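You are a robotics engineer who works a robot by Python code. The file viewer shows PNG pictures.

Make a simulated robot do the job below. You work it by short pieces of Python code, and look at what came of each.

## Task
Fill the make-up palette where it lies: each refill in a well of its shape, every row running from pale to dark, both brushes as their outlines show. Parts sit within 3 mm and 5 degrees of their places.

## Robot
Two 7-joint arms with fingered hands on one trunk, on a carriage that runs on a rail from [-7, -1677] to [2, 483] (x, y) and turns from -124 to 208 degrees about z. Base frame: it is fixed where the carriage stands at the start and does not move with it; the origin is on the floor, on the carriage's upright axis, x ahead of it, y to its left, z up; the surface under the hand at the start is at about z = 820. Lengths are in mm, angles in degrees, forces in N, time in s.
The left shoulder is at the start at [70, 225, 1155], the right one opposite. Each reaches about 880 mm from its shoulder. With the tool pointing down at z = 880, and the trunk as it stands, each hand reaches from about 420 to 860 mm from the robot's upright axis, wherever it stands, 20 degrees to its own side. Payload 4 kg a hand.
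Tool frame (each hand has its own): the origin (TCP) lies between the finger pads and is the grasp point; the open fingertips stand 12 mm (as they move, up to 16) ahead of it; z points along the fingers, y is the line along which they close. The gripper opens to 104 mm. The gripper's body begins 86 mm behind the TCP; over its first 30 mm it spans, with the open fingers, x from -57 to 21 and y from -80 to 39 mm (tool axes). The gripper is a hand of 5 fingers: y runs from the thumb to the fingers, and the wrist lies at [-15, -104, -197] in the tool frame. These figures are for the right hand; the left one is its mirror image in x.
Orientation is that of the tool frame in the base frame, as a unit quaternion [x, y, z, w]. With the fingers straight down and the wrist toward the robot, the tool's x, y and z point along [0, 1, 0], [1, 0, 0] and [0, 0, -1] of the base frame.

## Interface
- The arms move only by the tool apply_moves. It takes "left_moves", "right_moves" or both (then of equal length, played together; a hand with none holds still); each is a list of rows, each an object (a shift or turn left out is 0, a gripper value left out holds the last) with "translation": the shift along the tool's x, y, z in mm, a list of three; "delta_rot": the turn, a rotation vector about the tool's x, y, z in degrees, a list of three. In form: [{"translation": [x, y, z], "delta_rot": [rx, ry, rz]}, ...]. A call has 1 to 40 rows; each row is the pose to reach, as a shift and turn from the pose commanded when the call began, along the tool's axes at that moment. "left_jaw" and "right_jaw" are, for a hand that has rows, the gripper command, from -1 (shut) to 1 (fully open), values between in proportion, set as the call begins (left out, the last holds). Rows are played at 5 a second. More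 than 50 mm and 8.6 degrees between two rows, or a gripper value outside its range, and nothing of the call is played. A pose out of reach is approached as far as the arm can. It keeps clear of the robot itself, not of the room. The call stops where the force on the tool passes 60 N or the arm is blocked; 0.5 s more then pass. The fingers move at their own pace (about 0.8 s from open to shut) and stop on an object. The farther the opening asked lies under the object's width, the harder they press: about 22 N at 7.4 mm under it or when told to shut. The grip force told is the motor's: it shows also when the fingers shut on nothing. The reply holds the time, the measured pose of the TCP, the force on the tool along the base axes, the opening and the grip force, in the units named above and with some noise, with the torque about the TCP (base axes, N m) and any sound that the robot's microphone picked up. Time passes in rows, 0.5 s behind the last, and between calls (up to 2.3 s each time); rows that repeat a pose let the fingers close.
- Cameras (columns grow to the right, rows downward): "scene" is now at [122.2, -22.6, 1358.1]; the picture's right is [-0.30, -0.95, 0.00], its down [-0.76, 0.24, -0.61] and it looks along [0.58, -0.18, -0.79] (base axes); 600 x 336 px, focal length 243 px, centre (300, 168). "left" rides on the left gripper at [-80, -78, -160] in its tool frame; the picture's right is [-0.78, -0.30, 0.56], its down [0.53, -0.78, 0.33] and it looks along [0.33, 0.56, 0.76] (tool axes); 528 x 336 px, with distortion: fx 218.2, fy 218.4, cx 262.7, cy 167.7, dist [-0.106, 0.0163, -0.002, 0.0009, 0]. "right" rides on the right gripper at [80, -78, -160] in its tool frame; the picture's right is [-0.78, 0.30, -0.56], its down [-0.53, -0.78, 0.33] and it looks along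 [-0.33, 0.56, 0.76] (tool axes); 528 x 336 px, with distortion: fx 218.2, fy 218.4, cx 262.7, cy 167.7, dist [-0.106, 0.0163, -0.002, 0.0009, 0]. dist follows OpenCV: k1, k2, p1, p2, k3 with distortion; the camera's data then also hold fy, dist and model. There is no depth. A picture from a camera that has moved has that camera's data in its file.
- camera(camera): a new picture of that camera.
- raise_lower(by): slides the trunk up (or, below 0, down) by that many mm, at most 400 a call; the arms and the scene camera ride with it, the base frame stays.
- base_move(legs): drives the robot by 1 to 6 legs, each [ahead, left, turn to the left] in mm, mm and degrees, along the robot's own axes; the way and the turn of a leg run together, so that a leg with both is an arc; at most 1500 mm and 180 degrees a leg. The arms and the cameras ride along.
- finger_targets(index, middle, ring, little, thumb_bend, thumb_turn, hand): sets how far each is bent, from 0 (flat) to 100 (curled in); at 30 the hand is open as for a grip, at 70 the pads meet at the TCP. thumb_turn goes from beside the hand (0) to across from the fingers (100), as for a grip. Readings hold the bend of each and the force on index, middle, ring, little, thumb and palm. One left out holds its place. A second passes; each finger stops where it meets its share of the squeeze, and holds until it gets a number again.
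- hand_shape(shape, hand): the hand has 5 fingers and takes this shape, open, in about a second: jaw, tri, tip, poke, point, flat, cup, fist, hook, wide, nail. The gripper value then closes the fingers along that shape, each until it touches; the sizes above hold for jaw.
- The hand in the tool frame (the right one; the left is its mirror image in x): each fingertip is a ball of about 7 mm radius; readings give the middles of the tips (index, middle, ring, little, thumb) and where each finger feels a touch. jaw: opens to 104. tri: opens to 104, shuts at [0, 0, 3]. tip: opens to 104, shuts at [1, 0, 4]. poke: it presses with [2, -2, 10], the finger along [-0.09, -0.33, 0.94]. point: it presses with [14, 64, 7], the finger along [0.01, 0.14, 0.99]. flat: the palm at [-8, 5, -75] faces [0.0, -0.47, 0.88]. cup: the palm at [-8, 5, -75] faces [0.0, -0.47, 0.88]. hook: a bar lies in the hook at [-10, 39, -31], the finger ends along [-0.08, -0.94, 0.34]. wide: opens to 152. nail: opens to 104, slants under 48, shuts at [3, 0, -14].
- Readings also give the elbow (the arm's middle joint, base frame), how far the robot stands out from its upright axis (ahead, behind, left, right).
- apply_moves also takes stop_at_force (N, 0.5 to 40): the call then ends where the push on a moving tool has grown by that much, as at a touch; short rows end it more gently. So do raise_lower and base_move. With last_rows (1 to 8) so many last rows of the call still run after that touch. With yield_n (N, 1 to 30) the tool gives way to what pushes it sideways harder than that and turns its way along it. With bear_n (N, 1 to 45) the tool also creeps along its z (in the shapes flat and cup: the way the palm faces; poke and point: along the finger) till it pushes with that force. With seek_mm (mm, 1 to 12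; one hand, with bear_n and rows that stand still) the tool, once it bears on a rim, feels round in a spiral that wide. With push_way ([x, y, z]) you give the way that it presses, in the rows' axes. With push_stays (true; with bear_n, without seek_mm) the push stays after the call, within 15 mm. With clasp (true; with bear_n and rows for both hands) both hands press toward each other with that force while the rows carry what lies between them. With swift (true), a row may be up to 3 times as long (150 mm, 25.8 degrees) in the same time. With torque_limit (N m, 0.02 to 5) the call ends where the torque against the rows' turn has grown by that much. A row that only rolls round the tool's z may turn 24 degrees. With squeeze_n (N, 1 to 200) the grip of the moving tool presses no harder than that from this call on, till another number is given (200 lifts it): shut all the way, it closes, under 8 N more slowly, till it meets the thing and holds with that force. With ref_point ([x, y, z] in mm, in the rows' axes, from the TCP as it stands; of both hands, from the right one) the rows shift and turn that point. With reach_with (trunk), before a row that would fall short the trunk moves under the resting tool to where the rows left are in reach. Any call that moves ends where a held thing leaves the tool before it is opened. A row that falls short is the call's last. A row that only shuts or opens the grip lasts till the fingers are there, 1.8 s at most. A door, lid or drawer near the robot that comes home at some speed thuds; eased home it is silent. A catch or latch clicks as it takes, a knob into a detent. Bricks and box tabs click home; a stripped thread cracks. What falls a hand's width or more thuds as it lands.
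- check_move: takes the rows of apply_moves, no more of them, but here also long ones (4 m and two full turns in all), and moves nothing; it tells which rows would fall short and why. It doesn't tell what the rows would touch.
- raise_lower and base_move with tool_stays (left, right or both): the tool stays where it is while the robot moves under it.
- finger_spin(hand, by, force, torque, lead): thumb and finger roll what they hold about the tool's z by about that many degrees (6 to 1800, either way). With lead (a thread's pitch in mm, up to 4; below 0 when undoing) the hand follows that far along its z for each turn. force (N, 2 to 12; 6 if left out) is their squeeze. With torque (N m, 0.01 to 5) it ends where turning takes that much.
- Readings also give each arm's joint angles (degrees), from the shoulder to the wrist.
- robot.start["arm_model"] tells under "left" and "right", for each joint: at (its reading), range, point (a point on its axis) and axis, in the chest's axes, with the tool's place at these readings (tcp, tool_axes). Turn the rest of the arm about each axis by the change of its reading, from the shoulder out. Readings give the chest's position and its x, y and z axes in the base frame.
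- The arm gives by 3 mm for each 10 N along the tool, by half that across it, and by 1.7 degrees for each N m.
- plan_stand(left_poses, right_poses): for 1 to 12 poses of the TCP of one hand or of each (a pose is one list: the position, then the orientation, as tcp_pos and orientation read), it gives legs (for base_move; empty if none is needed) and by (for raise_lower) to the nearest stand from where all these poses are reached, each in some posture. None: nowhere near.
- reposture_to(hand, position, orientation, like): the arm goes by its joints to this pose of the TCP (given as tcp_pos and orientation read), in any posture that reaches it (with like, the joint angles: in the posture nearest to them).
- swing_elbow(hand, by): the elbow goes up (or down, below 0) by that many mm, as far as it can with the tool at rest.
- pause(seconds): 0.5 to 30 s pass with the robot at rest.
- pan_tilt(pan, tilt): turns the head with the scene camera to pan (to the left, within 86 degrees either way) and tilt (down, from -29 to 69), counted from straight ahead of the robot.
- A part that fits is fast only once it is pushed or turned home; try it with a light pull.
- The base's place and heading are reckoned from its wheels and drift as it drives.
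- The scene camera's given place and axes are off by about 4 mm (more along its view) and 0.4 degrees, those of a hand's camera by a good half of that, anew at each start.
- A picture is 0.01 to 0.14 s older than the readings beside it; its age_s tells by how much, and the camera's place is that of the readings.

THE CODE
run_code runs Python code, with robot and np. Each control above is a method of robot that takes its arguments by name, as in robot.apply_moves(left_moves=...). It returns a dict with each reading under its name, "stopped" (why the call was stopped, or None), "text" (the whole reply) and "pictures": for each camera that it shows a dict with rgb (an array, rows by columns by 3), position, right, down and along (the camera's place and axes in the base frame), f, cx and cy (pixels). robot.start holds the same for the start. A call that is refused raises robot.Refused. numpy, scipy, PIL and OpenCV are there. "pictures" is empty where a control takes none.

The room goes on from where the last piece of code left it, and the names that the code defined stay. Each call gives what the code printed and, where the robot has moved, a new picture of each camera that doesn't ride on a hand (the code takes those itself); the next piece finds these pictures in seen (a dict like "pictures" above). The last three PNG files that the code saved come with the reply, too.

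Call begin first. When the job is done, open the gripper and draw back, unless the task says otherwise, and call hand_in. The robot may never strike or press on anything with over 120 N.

Request:
begin()

```text
The code runs in /workdir/runs/start0.
time_s: 0.0
left_tcp_pos: [540.3, 121.0, 1151.9]
left_orientation: [0.707, 0.707, 0.001, 0.0]
left_ft_force: [-0.2, 0.1, 0.4]
left_torque: [0.02, 0.0, -0.03]
left_opening: 103.6
left_grasp_force: 0.0
left_shape: jaw
left_bend: [30.0, 30.0, 30.0, 30.0, 30.0, 97.0]
left_finger forces: [0.0, 0.0, 0.0, 0.1, 0.1, 0.0]
left_fingertips: [[-5.7, 57.3, 2.8], [11.6, 59.4, 4.0], [28.0, 60.6, -0.3], [43.2, 57.8, -19.3], [0.0, -58.9, 1.6]]
left_joint angles: [85.6, 28.7, -48.1, 107.3, 58.3, -115.2, 57.8]
left_elbow: [373.4, 374.8, 1145.7]
right_tcp_pos: [538.8, -317.2, 1094.5]
right_orientation: [0.707, 0.707, 0.0, 0.001]
right_ft_force: [0.6, -0.7, 0.3]
right_torque: [0.0, -0.02, 0.01]
right_opening: 103.4
right_grasp_force: 0.1
right_shape: jaw
right_bend: [30.0, 30.0, 30.0, 30.0, 30.0, 97.0]
right_finger forces: [0.0, 0.0, 0.0, 0.1, 0.0, 0.0]
right_fingertips: [[5.5, 58.1, 2.6], [-11.6, 58.6, 4.3], [-27.9, 59.5, -0.1], [-42.9, 56.9, -18.6], [0.7, -58.5, 2.1]]
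right_joint angles: [69.3, 59.6, -37.6, 111.7, -114.1, 98.0, -142.3]
right_elbow: [243.7, -511.3, 1106.9]
trunk travel left (down, up): [-650.0, 290.0]
robot x, y, heading: [-3.1, 1.8, 0.4]
stands out: [617.0, 228.0, 703.0, 1898.0]
chest position: [0.0, -0.8, 1154.0]
chest axes: [[1.0, 0.0, 0.0], [0.0, 1.0, 0.0], [0.0, 0.0, 1.0]]
head pan, tilt: [-17.4, 52.3]
at 0 s; pictures: scene
```

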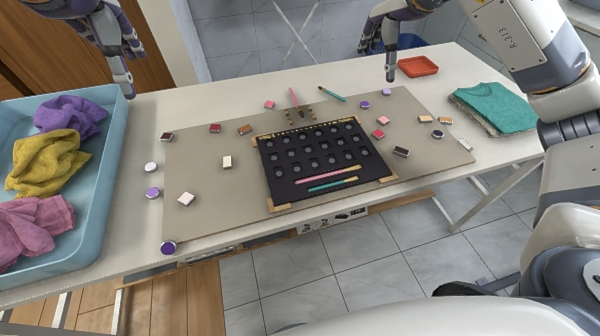

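```python
import numpy as np, cv2, json
from PIL import Image
print(robot.start.keys())
print(robot.start['arm_model'])
def save(p,name,s=2,crop=None):
    im=p['rgb'] if isinstance(p,dict) else p
    if crop: im=im[crop[1]:crop[3],crop[0]:crop[2]]
    im=cv2.resize(np.ascontiguousarray(im),None,fx=s,fy=s,interpolation=cv2.INTER_CUBIC)
    Image.fromarray(im).save(name)
P={}
for c in ['scene','left','right']:
    r=robot.camera(camera=c)
    p=r['pictures'][c]; P[c]=p
    print({k:v for k,v in p.items() if k!='rgb'})
save(P['scene'],'s.png',4,(130,60,500,280))
save(P['left'],'l.png',2)
save(P['right'],'r.png',2)
```

```text
dict_keys(['stopped', 'text', 'time_s', 'left_tcp_pos', 'left_orientation', 'left_ft_force', 'left_torque', 'left_opening', 'left_grasp_force', 'left_shape', 'left_bend', 'left_finger forces', 'left_fingertips', 'left_joint angles', 'left_elbow', 'right_tcp_pos', 'right_orientation', 'right_ft_force', 'right_torque', 'right_opening', 'right_grasp_force', 'right_shape', 'right_bend', 'right_finger forces', 'right_fingertips', 'right_joint angles', 'right_elbow', 'trunk travel left (down, up)', 'robot x, y, heading', 'stands out', 'chest position', 'chest axes', 'head pan, tilt', 'pictures', 'arm_model'])
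{'left': {'at': [85.6, 28.7, -48.06, 107.25, 58.32, -115.17, 57.75], 'range': [[-66.0, 170.0], [-23.0, 147.0], [-147.0, 147.0], [2.0, 144.0], [-164.0, 164.0], [-115.0, 115.0], [-172.0, 172.0]], 'point': [[70.0, 155.0, 0.0], [70.0, 225.0, 0.0], [159.2, 274.0, -6.9], [375.5, 375.2, -10.1], [407.9, 302.2, 56.9], [436.1, 135.6, 194.1], [469.2, 135.6, 150.1]], 'axis': [[0.0, -1.0, 0.0], [0.0768, 0.0, 0.9971], [-0.8745, -0.4803, 0.0673], [0.263, -0.5862, -0.7663], [-0.1298, 0.7655, -0.6302], [-0.6754, -0.5336, -0.509], [-0.6018, -0.0001, 0.7987]], 'slides': [False, False, False, False, False, False, False], 'tcp': [540.6, 120.6, -3.2], 'tool_axes': [[-0.0001, 1.0, 0.0001], [1.0, 0.0001, 0.0], [0.0, 0.0001, -1.0]]}, 'right': {'at': [69.32, 59.62, -37.56, 111.75, -114.12, 98.01, -142.26], 'range': [[-66.0, 170.0], [-23.0, 147.0], [-147.0, 147.0], [2.0, 144.0], [-164.0, 164.0], [-115.0, 115.0], [-172.0, 172.0]], 'point': [[70.0, -155.0, 0.0], [70.0, -225.0, 0.0], [118.2, -313.0, -18.2], [246.3, -512.1, -49.6], [316.3, -463.8, 10.8], [434.2, -332.0, 137.6], [467.2, -332.0, 93.7]], 'axis': [[0.0, -1.0, 0.0], [-0.3531, 0.0, -0.9356], [0.4732, -0.8627, -0.1786], [-0.4245, -0.4009, 0.8118], [0.5417, 0.606, 0.5825], [-0.4888, 0.7909, -0.3683], [0.6017, 0.0, -0.7987]], 'slides': [False, False, False, False, False, False, False], 'tcp': [538.6, -317.0, -59.7], 'tool_axes': [[0.0001, 1.0, 0.0], [1.0, -0.0001, -0.0001], [-0.0001, 0.0, -1.0]]}}
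{'position': array([ 122.2,  -22.6, 1358.1]), 'right': array([-0.2985, -0.9544,  0.    ]), 'down': array([-0.7551,  0.2361, -0.6117]), 'along': array([ 0.5838, -0.1826, -0.7911]), 'f': 243.2, 'cx': 300.0, 'cy': 168.0, 'age_s': 0.048}
{'position': array([ 461.8,   41.6, 1312.8]), 'right': array([-0.2942, -0.7762, -0.5576]), 'down': array([-0.7763,  0.5344, -0.3342]), 'along': array([ 0.5574,  0.3345, -0.7599]), 'f': 218.2, 'cx': 262.7, 'cy': 167.7, 'fy': 218.4, 'dist': array([-0.106 ,  0.0163, -0.002 ,  0.0009,  0.    ]), 'model': 'radial', 'age_s': 0.045}
{'position': array([ 459.5, -236.3, 1256.4]), 'right': array([ 0.2969, -0.7767,  0.5554]), 'down': array([-0.7774, -0.5344, -0.3317]), 'along': array([ 0.5545, -0.3333, -0.7625]), 'f': 218.2, 'cx': 262.7, 'cy': 167.7, 'fy': 218.4, 'dist': array([-0.106 ,  0.0163, -0.002 ,  0.0009,  0.    ]), 'model': 'radial', 'age_s': 0.041}
at 0 s; pictures: s.png, l.png, r.png
```

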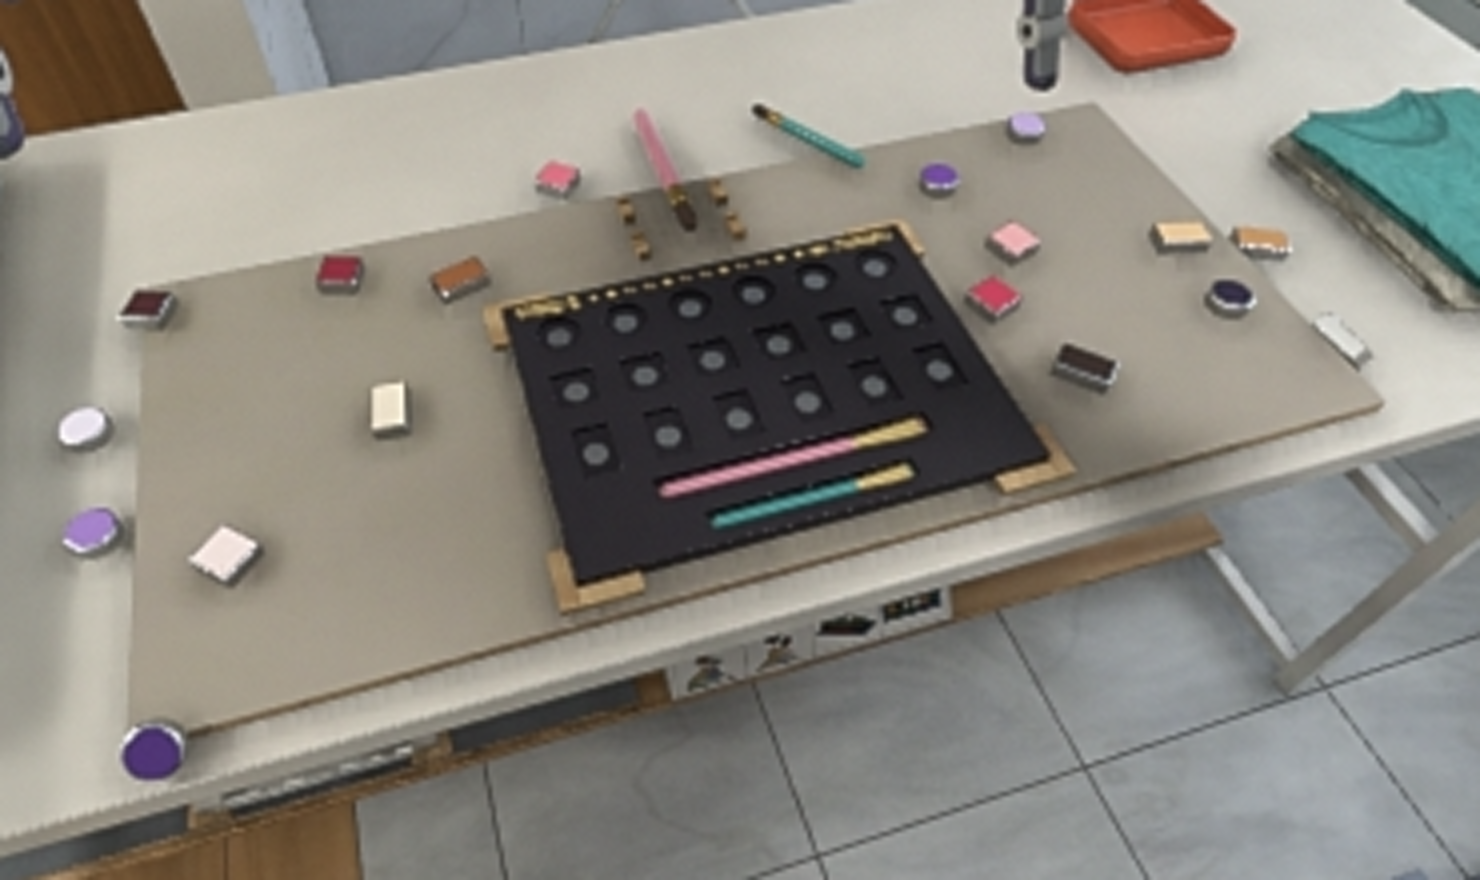

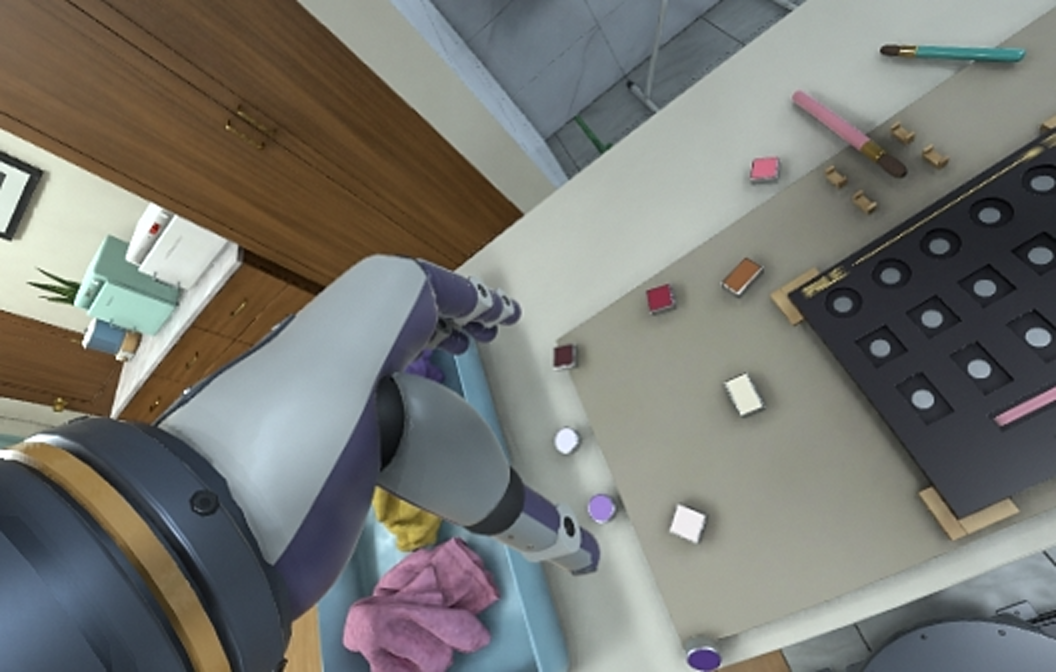

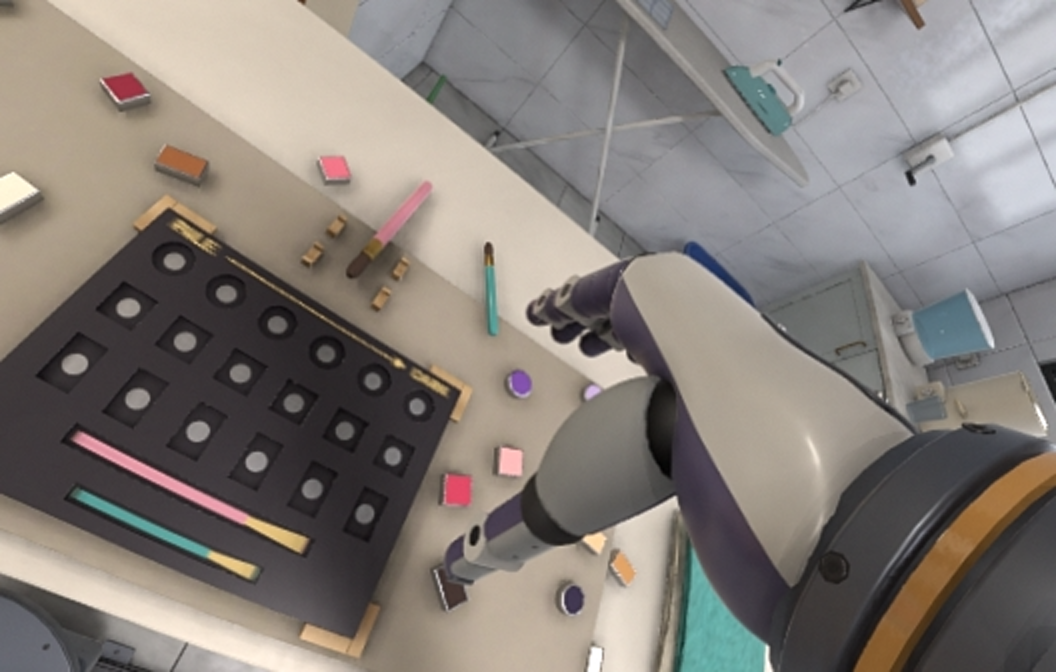

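```python
from scipy.spatial.transform import Rotation as Rot
def camK(p):
    K=np.array([[p['f'],0,p['cx']],[0,p.get('fy',p['f']),p['cy']],[0,0,1.]])
    d=np.array(p.get('dist',np.zeros(5)),float)
    R=np.array([p['right'],p['down'],p['along']],float)
    u,s,vt=np.linalg.svd(R); R=u@vt
    return K,d,R,np.array(p['position'],float)
def proj(p,X):
    K,d,R,c=camK(p); X=np.asarray(X,float); sh=X.shape[:-1]
    Y=(X.reshape(-1,3)-c)@R.T
    z=np.maximum(Y[:,2],1e-3)
    x=Y[:,0]/z;y=Y[:,1]/z;r2=x*x+y*y
    k=1+d[0]*r2+d[1]*r2*r2+d[4]*r2**3
    xd=x*k+2*d[2]*x*y+d[3]*(r2+2*x*x); yd=y*k+d[2]*(r2+2*y*y)+2*d[3]*x*y
    uv=np.stack([K[0,0]*xd+K[0,2],K[1,1]*yd+K[1,2]],-1)
    uv[(Y[:,2]<1)|(r2>4)]=-1e4
    return uv.reshape(sh+(2,))
def ray(p,uv):
    K,d,R,c=camK(p)
    n=cv2.undistortPointsIter(np.array(uv,float).reshape(-1,1,2),K,d,None,None,(cv2.TERM_CRITERIA_COUNT|cv2.TERM_CRITERIA_EPS,100,1e-9)).reshape(-1,2)
    v=np.c_[n,np.ones(len(n))]@R
    return c,v/np.linalg.norm(v,axis=1,keepdims=True)
def back(p,uv,z):
    c,v=ray(p,uv); t=(z-c[2])/v[:,2]
    return (c+v*t[:,None]).squeeze()
def ortho(p,z,x0,x1,y0,y1,s=2,grid=None):
    # picture: up=+x, left=+y
    xs=x1-(np.arange(int((x1-x0)*s))+.5)/s; ys=y1-(np.arange(int((y1-y0)*s))+.5)/s
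    X,Y=np.meshgrid(xs,ys,indexing='ij')
    uv=proj(p,np.stack([X,Y,np.full_like(X,z)],-1)).astype(np.float32)
    im=cv2.remap(np.ascontiguousarray(p['rgb']),uv[...,0],uv[...,1],cv2.INTER_CUBIC)
    if grid:
        for x in np.arange(np.ceil(x0/grid)*grid,x1,grid):
            r=int((x1-x)*s); cv2.line(im,(0,r),(12,r),(255,255,0),1); cv2.putText(im,str(int(x)),(14,r+4),0,0.4,(255,255,0),1)
        for y in np.arange(np.ceil(y0/grid)*grid,y1,grid):
            c=int((y1-y)*s); cv2.line(im,(c,0),(c,12),(255,255,0),1); cv2.putText(im,str(int(y)),(c-12,24),0,0.4,(255,255,0),1)
    return im
def put(im,name): Image.fromarray(im).save(name)
for c,n in [('scene','s.png'),('left','l.png'),('right','r.png')]:
    put(ortho(P[c],825,280,800,-620,260,1.7,50),n)
```

```text
at 0 s; pictures: s.png, l.png, r.png
```

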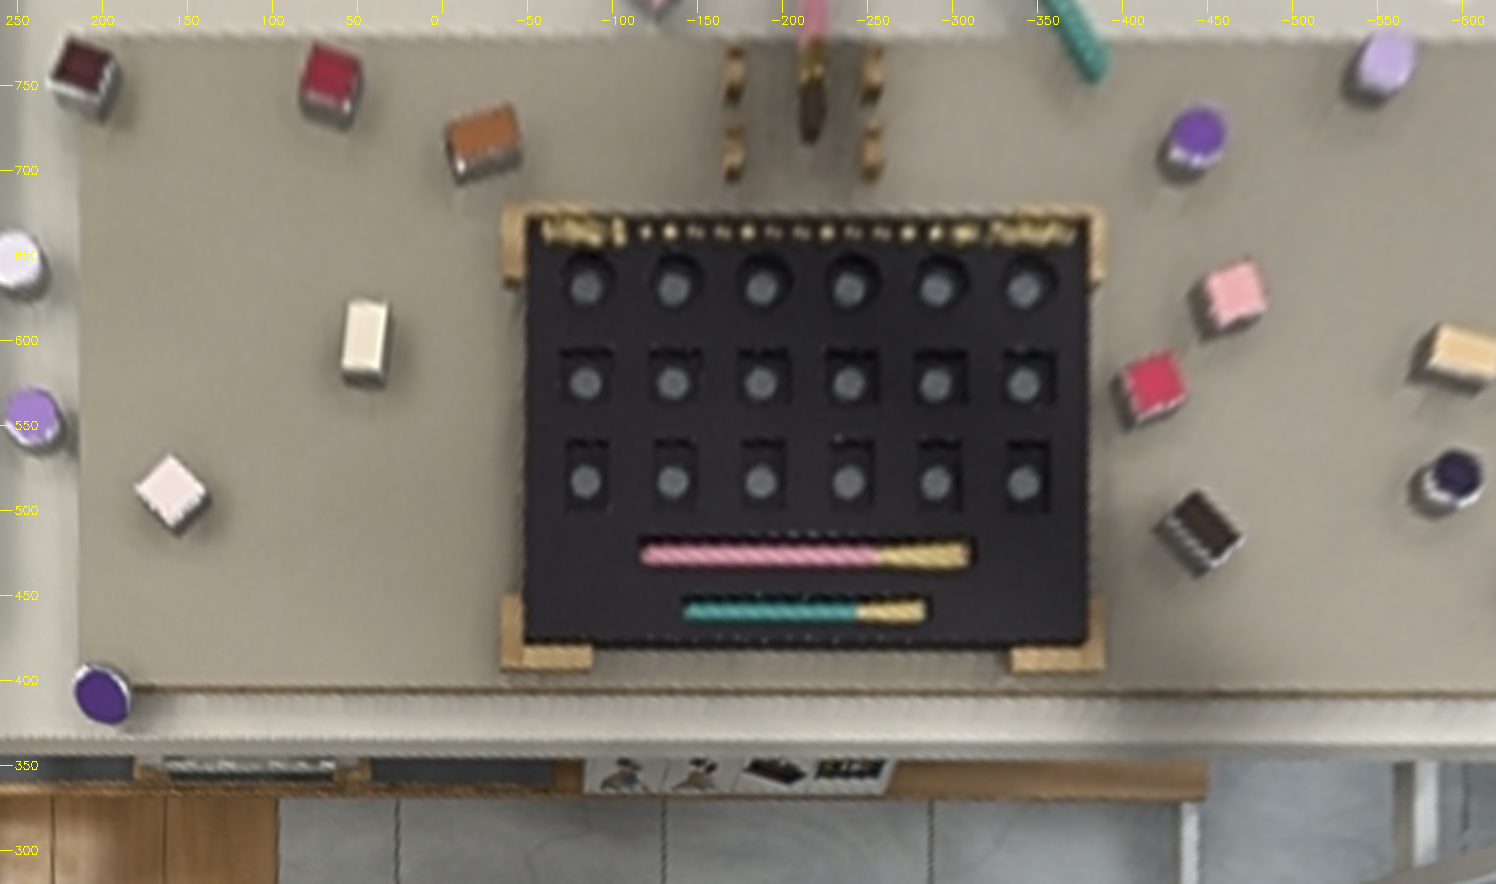

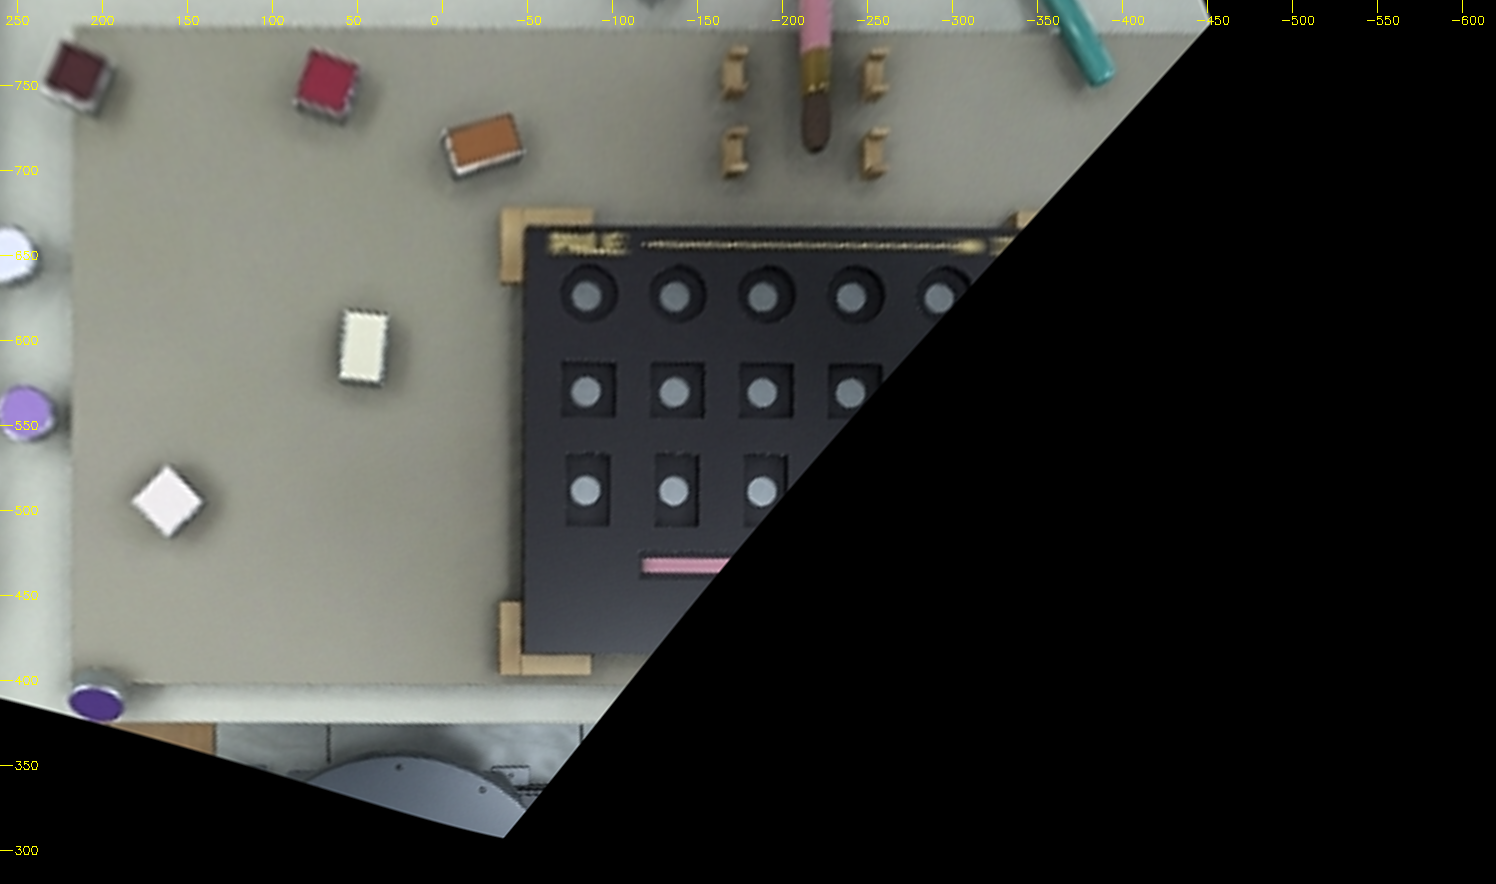

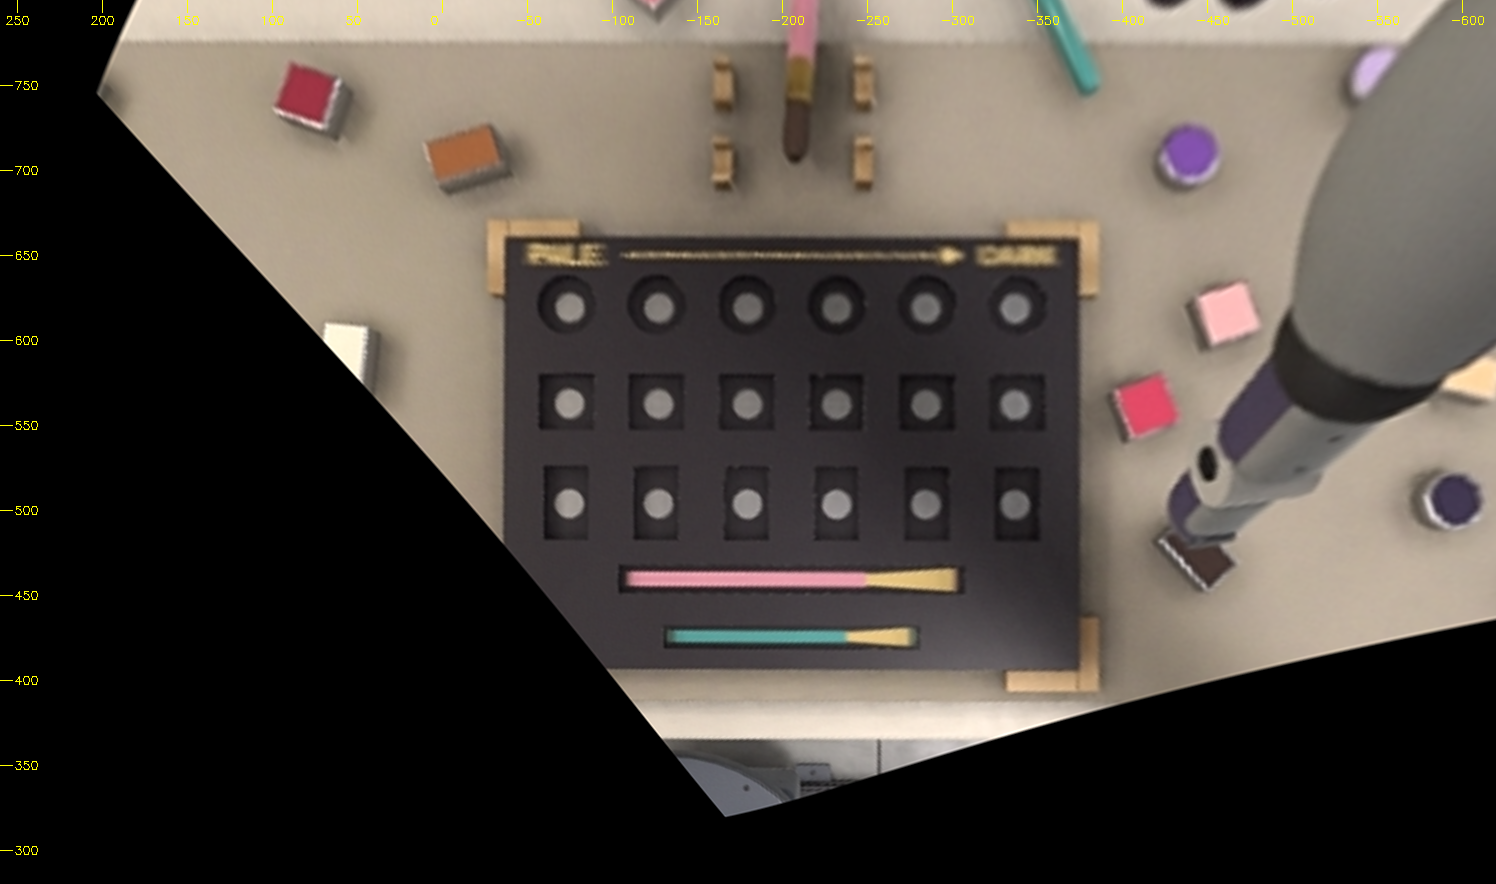

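```python
S={'r':robot.start}
def upd(r):
    S['r']=r; return r
def pose(h,r=None):
    r=r or S['r']
    return np.array(r[h+'_tcp_pos'],float),Rot.from_quat(r[h+'_orientation'])
def cam(c):
    r=upd(robot.camera(camera=c)); p=r['pictures'][c]
    p['read']={k:v for k,v in r.items() if k not in('pictures','text')}
    return p
r=upd(robot.pan_tilt(pan=-40,tilt=42))
print(r['text'])
p=cam('scene'); P['sceneR']=p
save(p,'s.png',2.5)
put(ortho(p,825,300,950,-850,-100,1.8,50),'o.png')
```

```text
time_s: 1.3
left_tcp_pos: [540.3, 121.0, 1151.9]
left_orientation: [0.707, 0.707, 0.001, 0.0]
left_ft_force: [0.1, -0.4, 0.1]
left_torque: [0.03, 0.0, 0.01]
left_opening: 103.6
left_grasp_force: 0.0
left_shape: jaw
left_bend: [30.0, 30.0, 30.0, 30.0, 30.0, 97.0]
left_finger forces: [0.0, 0.0, 0.0, 0.1, 0.0, 0.1]
left_fingertips: [[-5.7, 57.3, 2.8], [11.6, 59.4, 4.0], [28.0, 60.6, -0.3], [43.2, 57.8, -19.3], [0.0, -58.9, 1.6]]
left_joint angles: [85.6, 28.7, -48.1, 107.3, 58.3, -115.2, 57.8]
left_elbow: [373.4, 374.8, 1145.7]
right_tcp_pos: [538.8, -317.3, 1094.5]
right_orientation: [0.707, 0.707, 0.0, 0.001]
right_ft_force: [0.1, 0.0, -0.5]
right_torque: [-0.01, 0.02, -0.01]
right_opening: 103.4
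right_grasp_force: 0.1
right_shape: jaw
right_bend: [30.0, 30.0, 30.0, 30.0, 30.0, 97.0]
right_finger forces: [0.0, 0.0, 0.1, 0.0, 0.0, 0.1]
right_fingertips: [[5.5, 58.1, 2.6], [-11.6, 58.6, 4.3], [-27.9, 59.5, -0.1], [-42.9, 56.9, -18.6], [0.7, -58.5, 2.1]]
right_joint angles: [69.3, 59.6, -37.6, 111.7, -114.1, 98.0, -142.3]
right_elbow: [243.7, -511.3, 1106.9]
trunk travel left (down, up): [-650.0, 290.0]
robot x, y, heading: [-3.1, 1.8, 0.4]
stands out: [617.0, 228.0, 703.0, 1898.0]
chest position: [0.0, -0.8, 1154.0]
chest axes: [[1.0, 0.0, 0.0], [0.0, 1.0, 0.0], [0.0, 0.0, 1.0]]
head pan, tilt: [-40.0, 42.0]
at 1 s; pictures: scene, s.png, o.png
```

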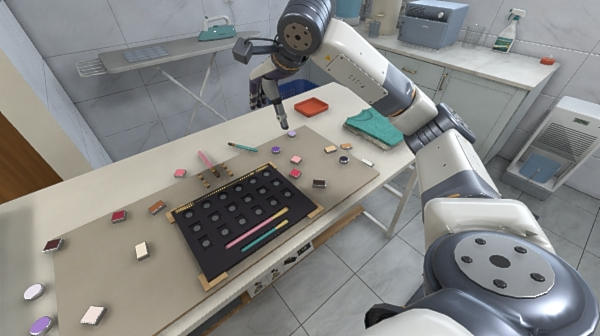

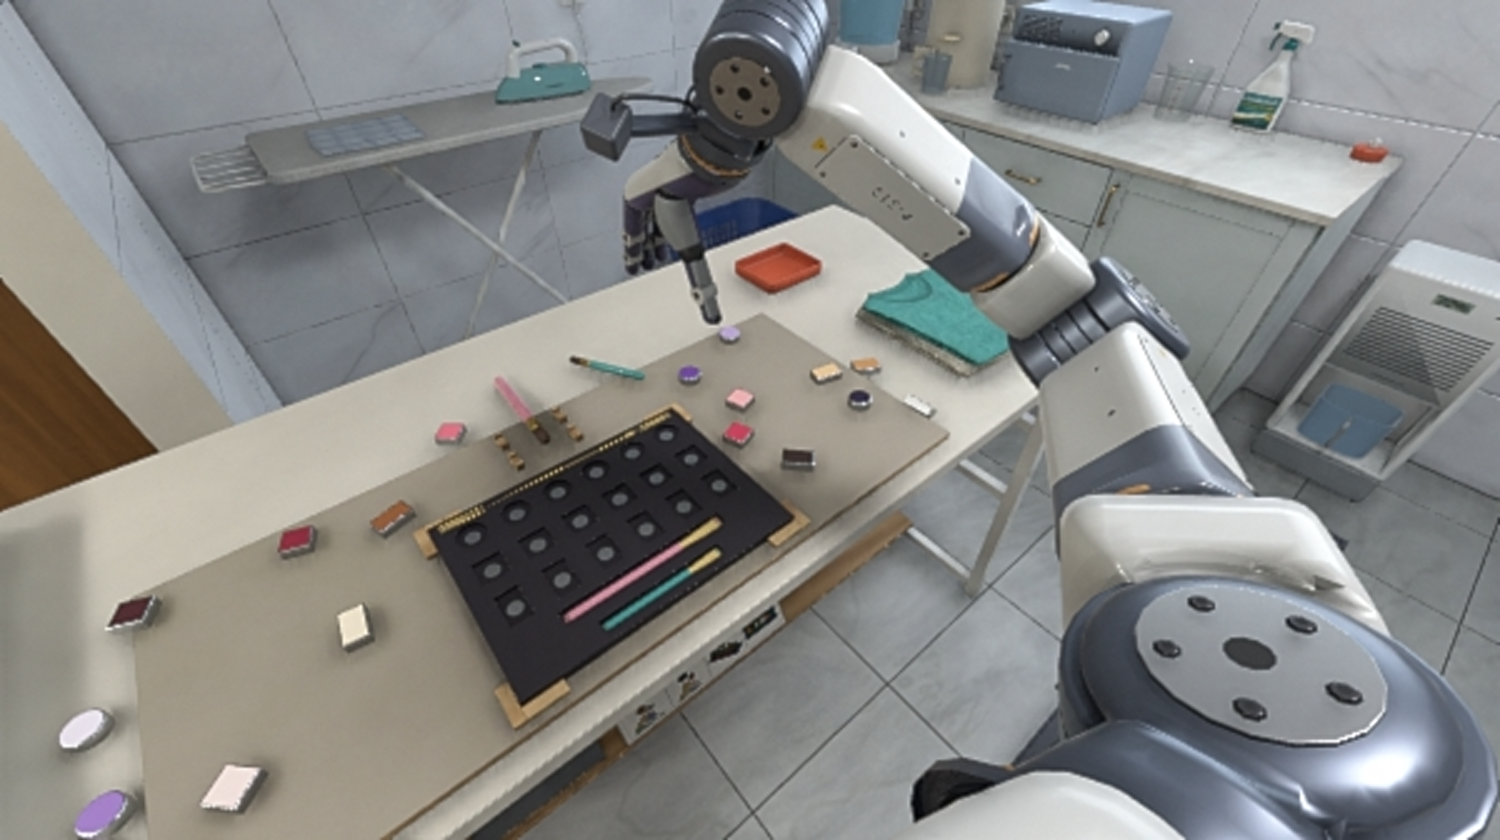

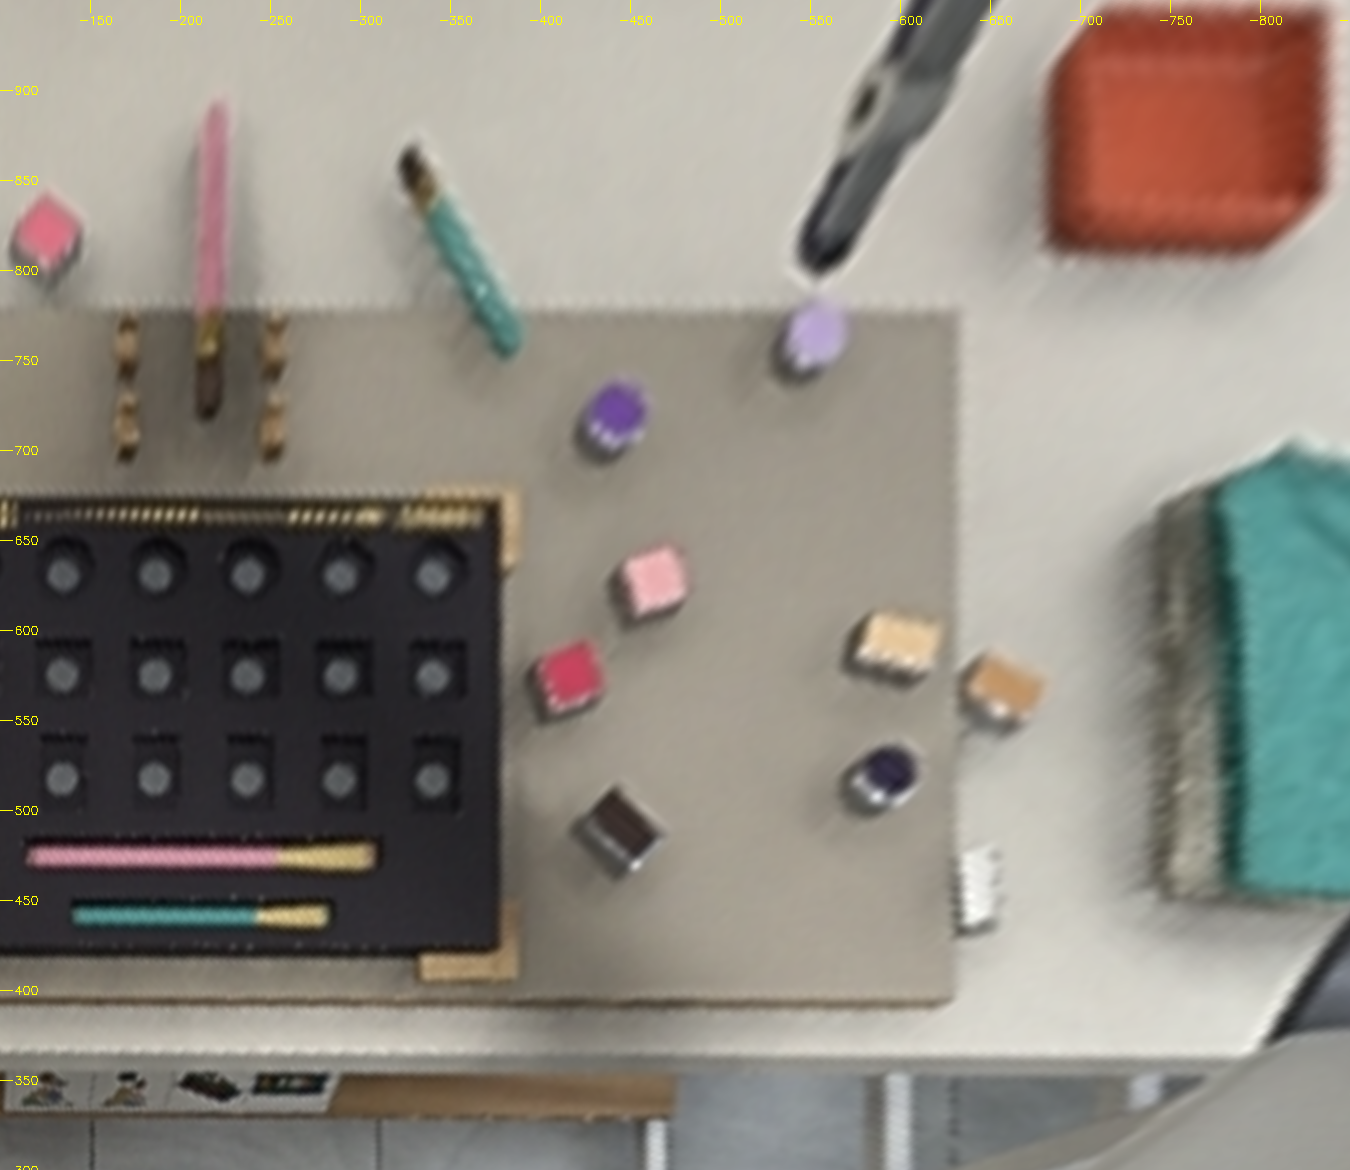

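```python
R0=Rot.from_matrix(np.array([[0,1,0],[1,0,0],[0,0,-1.]]))
def ori(yaw=0,pitch=0,roll=0):
    # yaw about base z; pitch about the tool's x, roll about the tool's y
    return Rot.from_euler('z',yaw,degrees=True)*R0*Rot.from_euler('x',pitch,degrees=True)*Rot.from_euler('y',roll,degrees=True)
def mkrows(h,pos,rot=None,step=35,astep=6.5,hold=0,n=None):
    p0,r0=pose(h); pos=np.array(pos,float)
    if rot is None: rot=r0
    d=r0.inv().apply(pos-p0); w=(r0.inv()*rot).as_rotvec(degrees=True)
    if n is None: n=max(1,int(np.ceil(max(np.linalg.norm(d)/step,np.linalg.norm(w)/astep))))
    rows=[{'translation':(d*(i+1)/n).tolist(),'delta_rot':(w*(i+1)/n).tolist()} for i in range(n)]
    return rows+[rows[-1]]*hold
def brief(h,r=None):
    r=r or S['r']; p,R=pose(h,r); m=R.as_matrix()
    return '%s t=%.0f pos %s yaw %.1f zax %s F %s open %.1f gf %.1f stop=%s'%(h,r['time_s'],p.round(1),np.degrees(np.arctan2(m[1,1],m[0,1])),m[:,2].round(3),r[h+'_ft_force'],r[h+'_opening'],r[h+'_grasp_force'],r['stopped'])
def extra(r):
    # lines of the reply that are not plain readings
    return [l for l in r['text'].split('\n') if not any(l.startswith(k) for k in ('time_s','left_','right_','trunk travel','robot x','stands out','chest ','head pan'))]
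def go(h,pos,rot=None,step=35,astep=6.5,hold=0,jaw=None,quiet=False,n=None,**kw):
    rows=mkrows(h,pos,rot,step,astep,hold,n)
    assert len(rows)<=40,len(rows)
    a={h+'_moves':rows}
    if jaw is not None: a[h+'_jaw']=jaw
    r=upd(robot.apply_moves(**a,**kw))
    err=np.linalg.norm(pose(h)[0]-pos)
    if not quiet or r['stopped'] or err>3: print(brief(h),'err %.1f'%err,extra(r))
    return r
def chk(h,pos,rot=None):
    r=robot.check_move(**{h+'_moves':mkrows(h,pos,rot,n=1)})
    return r
r=chk('right',[500,-660,980],ori(0)); print(r['text'])
r=chk('right',[755,-550,840],ori(0)); print(r['text'])
r=chk('right',[820,-220,840],ori(0)); print(r['text'])
r=chk('left',[388,200,840],ori(0)); print(r['text'])
r=chk('left',[520,-340,850],ori(0)); print(r['text'])
r=chk('right',[520,-80,850],ori(0)); print(r['text'])
```

```text
Traceback (most recent call last):
  File "code4", line 31, in <module>
    r=chk('right',[500,-660,980],ori(0)); print(r['text'])
  File "code4", line 29, in chk
    r=robot.check_move(**{h+'_moves':mkrows(h,pos,rot,n=1)})
                                     ~~~~~~^^^^^^^^^^^^^^^
  File "code4", line 7, in mkrows
    p0,r0=pose(h); pos=np.array(pos,float)
          ~~~~^^^
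  File "code3", line 7, in pose
    return np.array(r[h+'_tcp_pos'],float),Rot.from_quat(r[h+'_orientation'])
                    ~^^^^^^^^^^^^^^
KeyError: 'right_tcp_pos'
at 1 s; pictures: none, as the robot has not moved
```

```python
print(S['r'].keys(), S['r']['text'])
def upd(r):
    if 'right_tcp_pos' in r: S['r']=r
    return r
def cam(c):
    r=robot.camera(camera=c); p=r['pictures'][c]
    p['read']={k:v for k,v in S['r'].items() if k not in('pictures','text')}
    return p
r=upd(robot.pause(seconds=0.5))
for h,pp in [('right',[500,-660,980]),('right',[755,-550,840]),('right',[820,-220,840]),('left',[388,200,840]),('left',[520,-340,850]),('right',[520,-80,850])]:
    r=chk(h,pp,ori(0)); print(h,pp,r['text'])
print(r.keys())
```

```text
dict_keys(['stopped', 'text', 'taken', 'pictures']) taken
right [500, -660, 980] right hand would fall short: row 1 (row 1: joint 7 at its end (1 is at the shoulder); short by 137.0 mm and 0.0 degrees; another posture of the arm reaches the last pose; with reach_with the robot looks for a place from which the rows are in reach)
right fingertips at the last pose, as now bent (base frame): [[558.0, -654.0, 977.0], [559.0, -671.0, 976.0], [559.0, -688.0, 980.0], [557.0, -703.0, 999.0], [441.0, -660.0, 979.0]]
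right [755, -550, 840] right hand would fall short: row 1 (row 1: joint 7 at its end (1 is at the shoulder); short by 124.0 mm and 0.0 degrees; no clear posture reaches the last pose from here; it does with the tool turned by [-21.0, -21.0, 0.0] degrees about the base axes; with reach_with the robot looks for a place from which the rows are in reach)
right fingertips at the last pose, as now bent (base frame): [[812.0, -543.0, 837.0], [813.0, -560.0, 836.0], [813.0, -577.0, 840.0], [811.0, -592.0, 859.0], [695.0, -549.0, 838.0]]
right [820, -220, 840] every row is in reach
right fingertips at the last pose, as now bent (base frame): [[877.0, -213.0, 837.0], [878.0, -230.0, 836.0], [878.0, -247.0, 840.0], [876.0, -262.0, 859.0], [760.0, -219.0, 839.0]]
left [388, 200, 840] every row is in reach
left fingertips at the last pose, as now bent (base frame): [[446.0, 193.0, 837.0], [447.0, 210.0, 836.0], [448.0, 227.0, 840.0], [445.0, 242.0, 859.0], [329.0, 199.0, 838.0]]
left [520, -340, 850] left hand would fall short: row 1 (row 1: the arm would meet the robot's body; short by 108.0 mm and 0.0 degrees; no clear posture reaches the last pose from here; with reach_with the robot looks for a place from which the rows are in reach)
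left fingertips at the last pose, as now bent (base frame): [[578.0, -347.0, 847.0], [579.0, -330.0, 846.0], [580.0, -313.0, 850.0], [577.0, -298.0, 869.0], [461.0, -341.0, 849.0]]
right [520, -80, 850] every row is in reach
right fingertips at the last pose, as now bent (base frame): [[577.0, -73.0, 848.0], [578.0, -90.0, 847.0], [578.0, -107.0, 851.0], [577.0, -122.0, 870.0], [460.0, -79.0, 849.0]]
dict_keys(['stopped', 'text', 'every row is in reach', 'right fingertips at the last pose, as now bent (base frame)', 'pictures'])
at 2 s; pictures: scene
```

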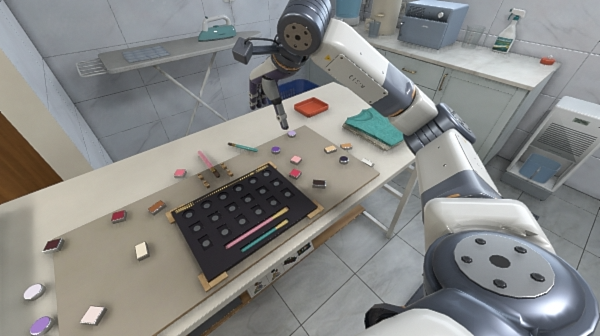

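```python
from scipy.optimize import least_squares
AM=robot.start['arm_model']
def fk(h,q,chest=None,full=False):
    m=AM[h]; R=np.eye(3); t=np.zeros(3); pts=[]
    for i in range(7):
        a=np.array(m['axis'][i]); a=a/np.linalg.norm(a); p=np.array(m['point'][i])
        pts.append(R@p+t)
        Ri=cv2.Rodrigues(a*np.radians(q[i]-m['at'][i]))[0]
        t=R@(p-Ri@p)+t; R=R@Ri
    c=np.array(S['r']['chest position']) if chest is None else np.array(chest)
    T=np.array(m['tool_axes']).T
    pos=R@np.array(m['tcp'])+t+c
    if full: return pos,R@T,np.array(pts)+c
    return pos,R@T
def ik(h,pos,rot,q0,chest=None,w=0.02):
    rg=np.array(AM[h]['range']); M=rot.as_matrix(); q0=np.clip(q0,rg[:,0]+3.01,rg[:,1]-3.01)
    def f(q):
        p,R=fk(h,q,chest)
        return np.r_[p-pos,cv2.Rodrigues(R@M.T)[0].ravel()*200,w*(q-q0)]
    s=least_squares(f,q0,bounds=(rg[:,0]+3,rg[:,1]-3),max_nfev=60)
    return s.x,np.linalg.norm(s.fun[:6])
for h in ['left','right']:
    print(fk(h,S['r'][h+'_joint angles'])[0],pose(h)[0])
q=np.array(S['r']['right_joint angles']); q2=q.copy(); q2[4]+=180; q2[5]*=-1; q2[6]+=180
print(q2,fk('right',q2))
for h,pp,qq in [('right',[520,-210,845],q2),('right',[630,-80,845],q2),('right',[460,-643,840],q2),('right',[750,-550,840],q2),('right',[800,-220,840],q2),('left',[630,-80,845],S['r']['left_joint angles']),('left',[388,200,840],S['r']['left_joint angles'])]:
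    print(h,pp)
    for yaw in range(-120,121,30):
        x,e=ik(h,np.array(pp),ori(yaw),np.array(qq,float)); print('  ',yaw,x.round(0),round(e,1))
```

```text
[ 540.4355778   119.76673624 1150.60512423] [ 540.3  121.  1151.9]
[ 538.69229123 -317.74678741 1093.83328086] [ 538.8 -317.2 1094.5]
[ 69.3  59.6 -37.6 111.7  65.9 -98.   37.7] (array([ 538.73473615, -317.63742491, 1093.80746125]), array([[-3.43437979e-04,  9.99998852e-01, -1.48288104e-03],
       [ 9.99999945e-01,  3.43376583e-04, -4.16688905e-05],
       [-4.11496556e-05, -1.48289527e-03, -9.99998905e-01]]))
right [520, -210, 845]
   -120 [  86.   26. -103.   80.   87. -112.  169.] 23.5
   -90 [  83.   31.  -99.   98.   68. -112.  156.] 0.0
   -60 [  69.   39.  -84.  110.   42. -112.  125.] 0.0
   -30 [  45.   42.  -57.  118.   23. -103.   84.] 0.0
   0 [ 42.  51. -53. 120.  33. -80.  57.] 0.0
   30 [ 42.  57. -51. 115.  54. -62.  21.] 0.0
   60 [ 40.  53. -44. 105.  78. -65. -24.] 0.0
   90 [ 42.  44. -38.  92.  89. -85. -59.] 0.0
   120 [  49.   36.  -41.   80.   92. -103.  -85.] 0.0
right [630, -80, 845]
   -120 [  81.  -12. -100.   21.   78. -112.  151.] 0.1
   -90 [  78.    1.  -89.   52.   56. -112.  138.] 0.0
   -60 [  64.    8.  -69.   72.   25. -112.  108.] 0.0
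   -30 [ 59.  16. -65.  86.  21. -99.  83.] 0.0
   0 [ 56.  24. -62.  92.  29. -81.  56.] 0.0
   30 [ 56.  29. -58.  90.  47. -66.  21.] 0.0
   60 [ 55.  26. -52.  79.  69. -67. -23.] 0.0
   90 [ 59.  18. -46.  62.  80. -83. -61.] 0.0
   120 [  67.    7.  -45.   37.   80. -100.  -96.] 0.1
right [460, -643, 840]
   -120 [  43.   67.  -44.   75.   41. -106.  118.] 0.0
   -90 [ 40.  79. -51.  88.  45. -85. 102.] 0.0
   -60 [ 43.  89. -62.  94.  49. -60.  82.] 0.0
   -30 [ 46.  94. -70.  91.  65. -36.  45.] 0.0
   0 [ 49.  93. -73.  80. 113. -32. -25.] 0.0
   30 [ 27.  85. -42.  63. 128. -57. -70.] 0.0
   60 [ 38.  64. -15.  40.  94. -95. -96.] 0.0
   90 [  70.   54.  -41.    7.   81. -109. -137.] 6.4
   120 [  76.   50.  -87.    7.  107. -112. -163.] 17.2
right [750, -550, 840]
   -120 [ 78.  21. -64.   7.  30. -78. 109.] 69.0
   -90 [ 77.  21. -60.   7.  26. -67.  84.] 34.2
   -60 [ 77.  24. -56.   7.  31. -55.  53.] 7.0
   -30 [ 73.  32. -51.  18.  49. -48.  16.] 0.1
   0 [ 75.  32. -38.   7.  66. -48. -37.] 12.4
   30 [ 75.  34. -32.   7.  75. -58. -71.] 42.4
   60 [ 76.  35. -45.   7.  89. -68. -97.] 77.5
   90 [  79.   34.  -65.    7.  102.  -78. -121.] 109.5
   120 [  80.   32.  -70.    7.   94.  -86. -146.] 131.6
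right [800, -220, 840]
   -120 [ 78.  -7. -16.   7. -15. -90. 127.] 82.7
   -90 [ 77.  -6. -36.   7.  -3. -81. 104.] 48.5
   -60 [ 77.  -5. -46.   7.   8. -69.  79.] 13.7
   -30 [ 72.  10. -63.  33.  30. -65.  57.] 0.0
   0 [ 69.  16. -56.  38.  45. -55.  19.] 0.0
   30 [ 75.  10. -42.  14.  65. -54. -38.] 0.3
   60 [ 78.  10. -49.   7.  85. -62. -75.] 31.2
   90 [  79.   10.  -60.    7.   97.  -73. -100.] 66.7
   120 [  81.    9.  -71.    7.  102.  -82. -124.] 97.8
left [630, -80, 845]
   -120 [  77.  -17.  -44.    7.   76.  -88. -101.] 7.6
   -90 [ 63.  -1. -50.  48.  73. -76. -56.] 0.0
   -60 [ 62.   7. -61.  67.  61. -63. -11.] 0.0
   -30 [ 64.   8. -70.  76.  41. -66.  34.] 0.0
   0 [ 66.   3. -74.  74.  28. -81.  67.] 0.0
   30 [ 68.  -7. -76.  62.  26. -96.  92.] 0.0
   60 [  71.  -20.  -75.   37.   28. -104.  111.] 0.0
   90 [  79.  -20.  -90.   32.   58. -106.  140.] 30.7
   120 [  80.  -20.  -90.   26.   73. -108.  164.] 53.3
left [388, 200, 840]
   -120 [ 30.  48. -33. 111.  94. -97. -72.] 0.0
   -90 [ 29.  62. -39. 121.  92. -70. -48.] 0.0
   -60 [ 47.  75. -68. 131.  73. -46.  -6.] 0.0
   -30 [ 47.  74. -72. 140.  39. -55.  45.] 0.0
   0 [ 37.  61. -61. 141.  27. -84.  72.] 12.8
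   30 [  44.   50.  -71.  141.   22. -112.  103.] 1.3
   60 [  82.   40. -108.  133.   54. -112.  155.] 0.0
   90 [  82.   40. -102.  122.   73. -112.  169.] 26.6
   120 [  79.   41.  -96.  106.   88. -112.  169.] 82.0
at 2 s; pictures: none, as the robot has not moved
```

```python
tgt=np.array([520,-400,1100.])
x,e=ik('right',tgt,ori(0),q2); print(x,e)
try:
    r=upd(robot.reposture_to(hand='right',position=tgt.tolist(),orientation=ori(0).as_quat().tolist(),like=x.tolist()))
    print(brief('right'),r['right_joint angles'],extra(r))
except robot.Refused as ex: print('refused',ex)
```

```text
[ 64.75053917  71.7683731  -32.94514563 108.31684541  73.51230785
 -91.37177764  27.39478838] 0.004429732565569353
right t=8 pos [ 521.  -400.3 1099. ] yaw 0.0 zax [-0.001  0.004 -1.   ] F [0.3, 0.2, -0.3] open 104.0 gf 0.0 stop=None [61.4, 71.4, -30.1, 108.7, 72.7, -91.1, 27.2] []
at 8 s; pictures: scene
```

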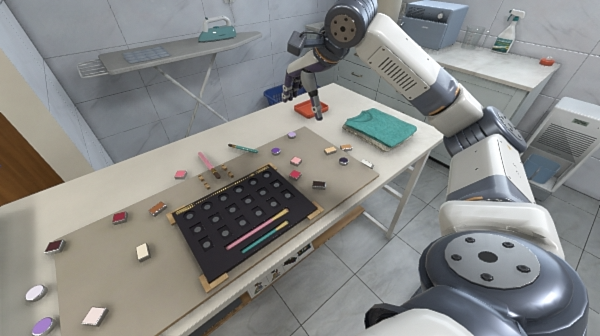

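```python
V=[]
go('right',[470,-640,1000],ori(-20))
go('right',[450,-680,920],ori(-20),hold=1)
p=cam('right'); p['hand']='right'; V.append(p); save(p,'a.png',2.5)
put(ortho(p,830,400,660,-720,-400,4,20),'o.png')
print(S['r']['right_joint angles'],S['r']['chest position'])
```

```text
right t=10 pos [ 468.8 -641.8 1000.9] yaw -19.9 zax [ 0.005 -0.004 -1.   ] F [0.4, -0.4, -0.4] open 104.0 gf 0.1 stop=None err 2.3 ["right joints allow a turn about the tool's z of: [80.0, -100.0]"]
right t=11 pos [ 449.7 -679.8  922.2] yaw -20.0 zax [ 0.002  0.001 -1.   ] F [0.1, -0.7, 0.5] open 104.0 gf 0.1 stop=None err 2.2 ["right joints allow a turn about the tool's z of: [160.0, -80.0]"]
[37.2, 100.3, -54.6, 84.6, 94.6, -37.4, 8.9] [-0.3, -0.2, 1160.5]
at 11 s; pictures: scene, a.png, o.png
```

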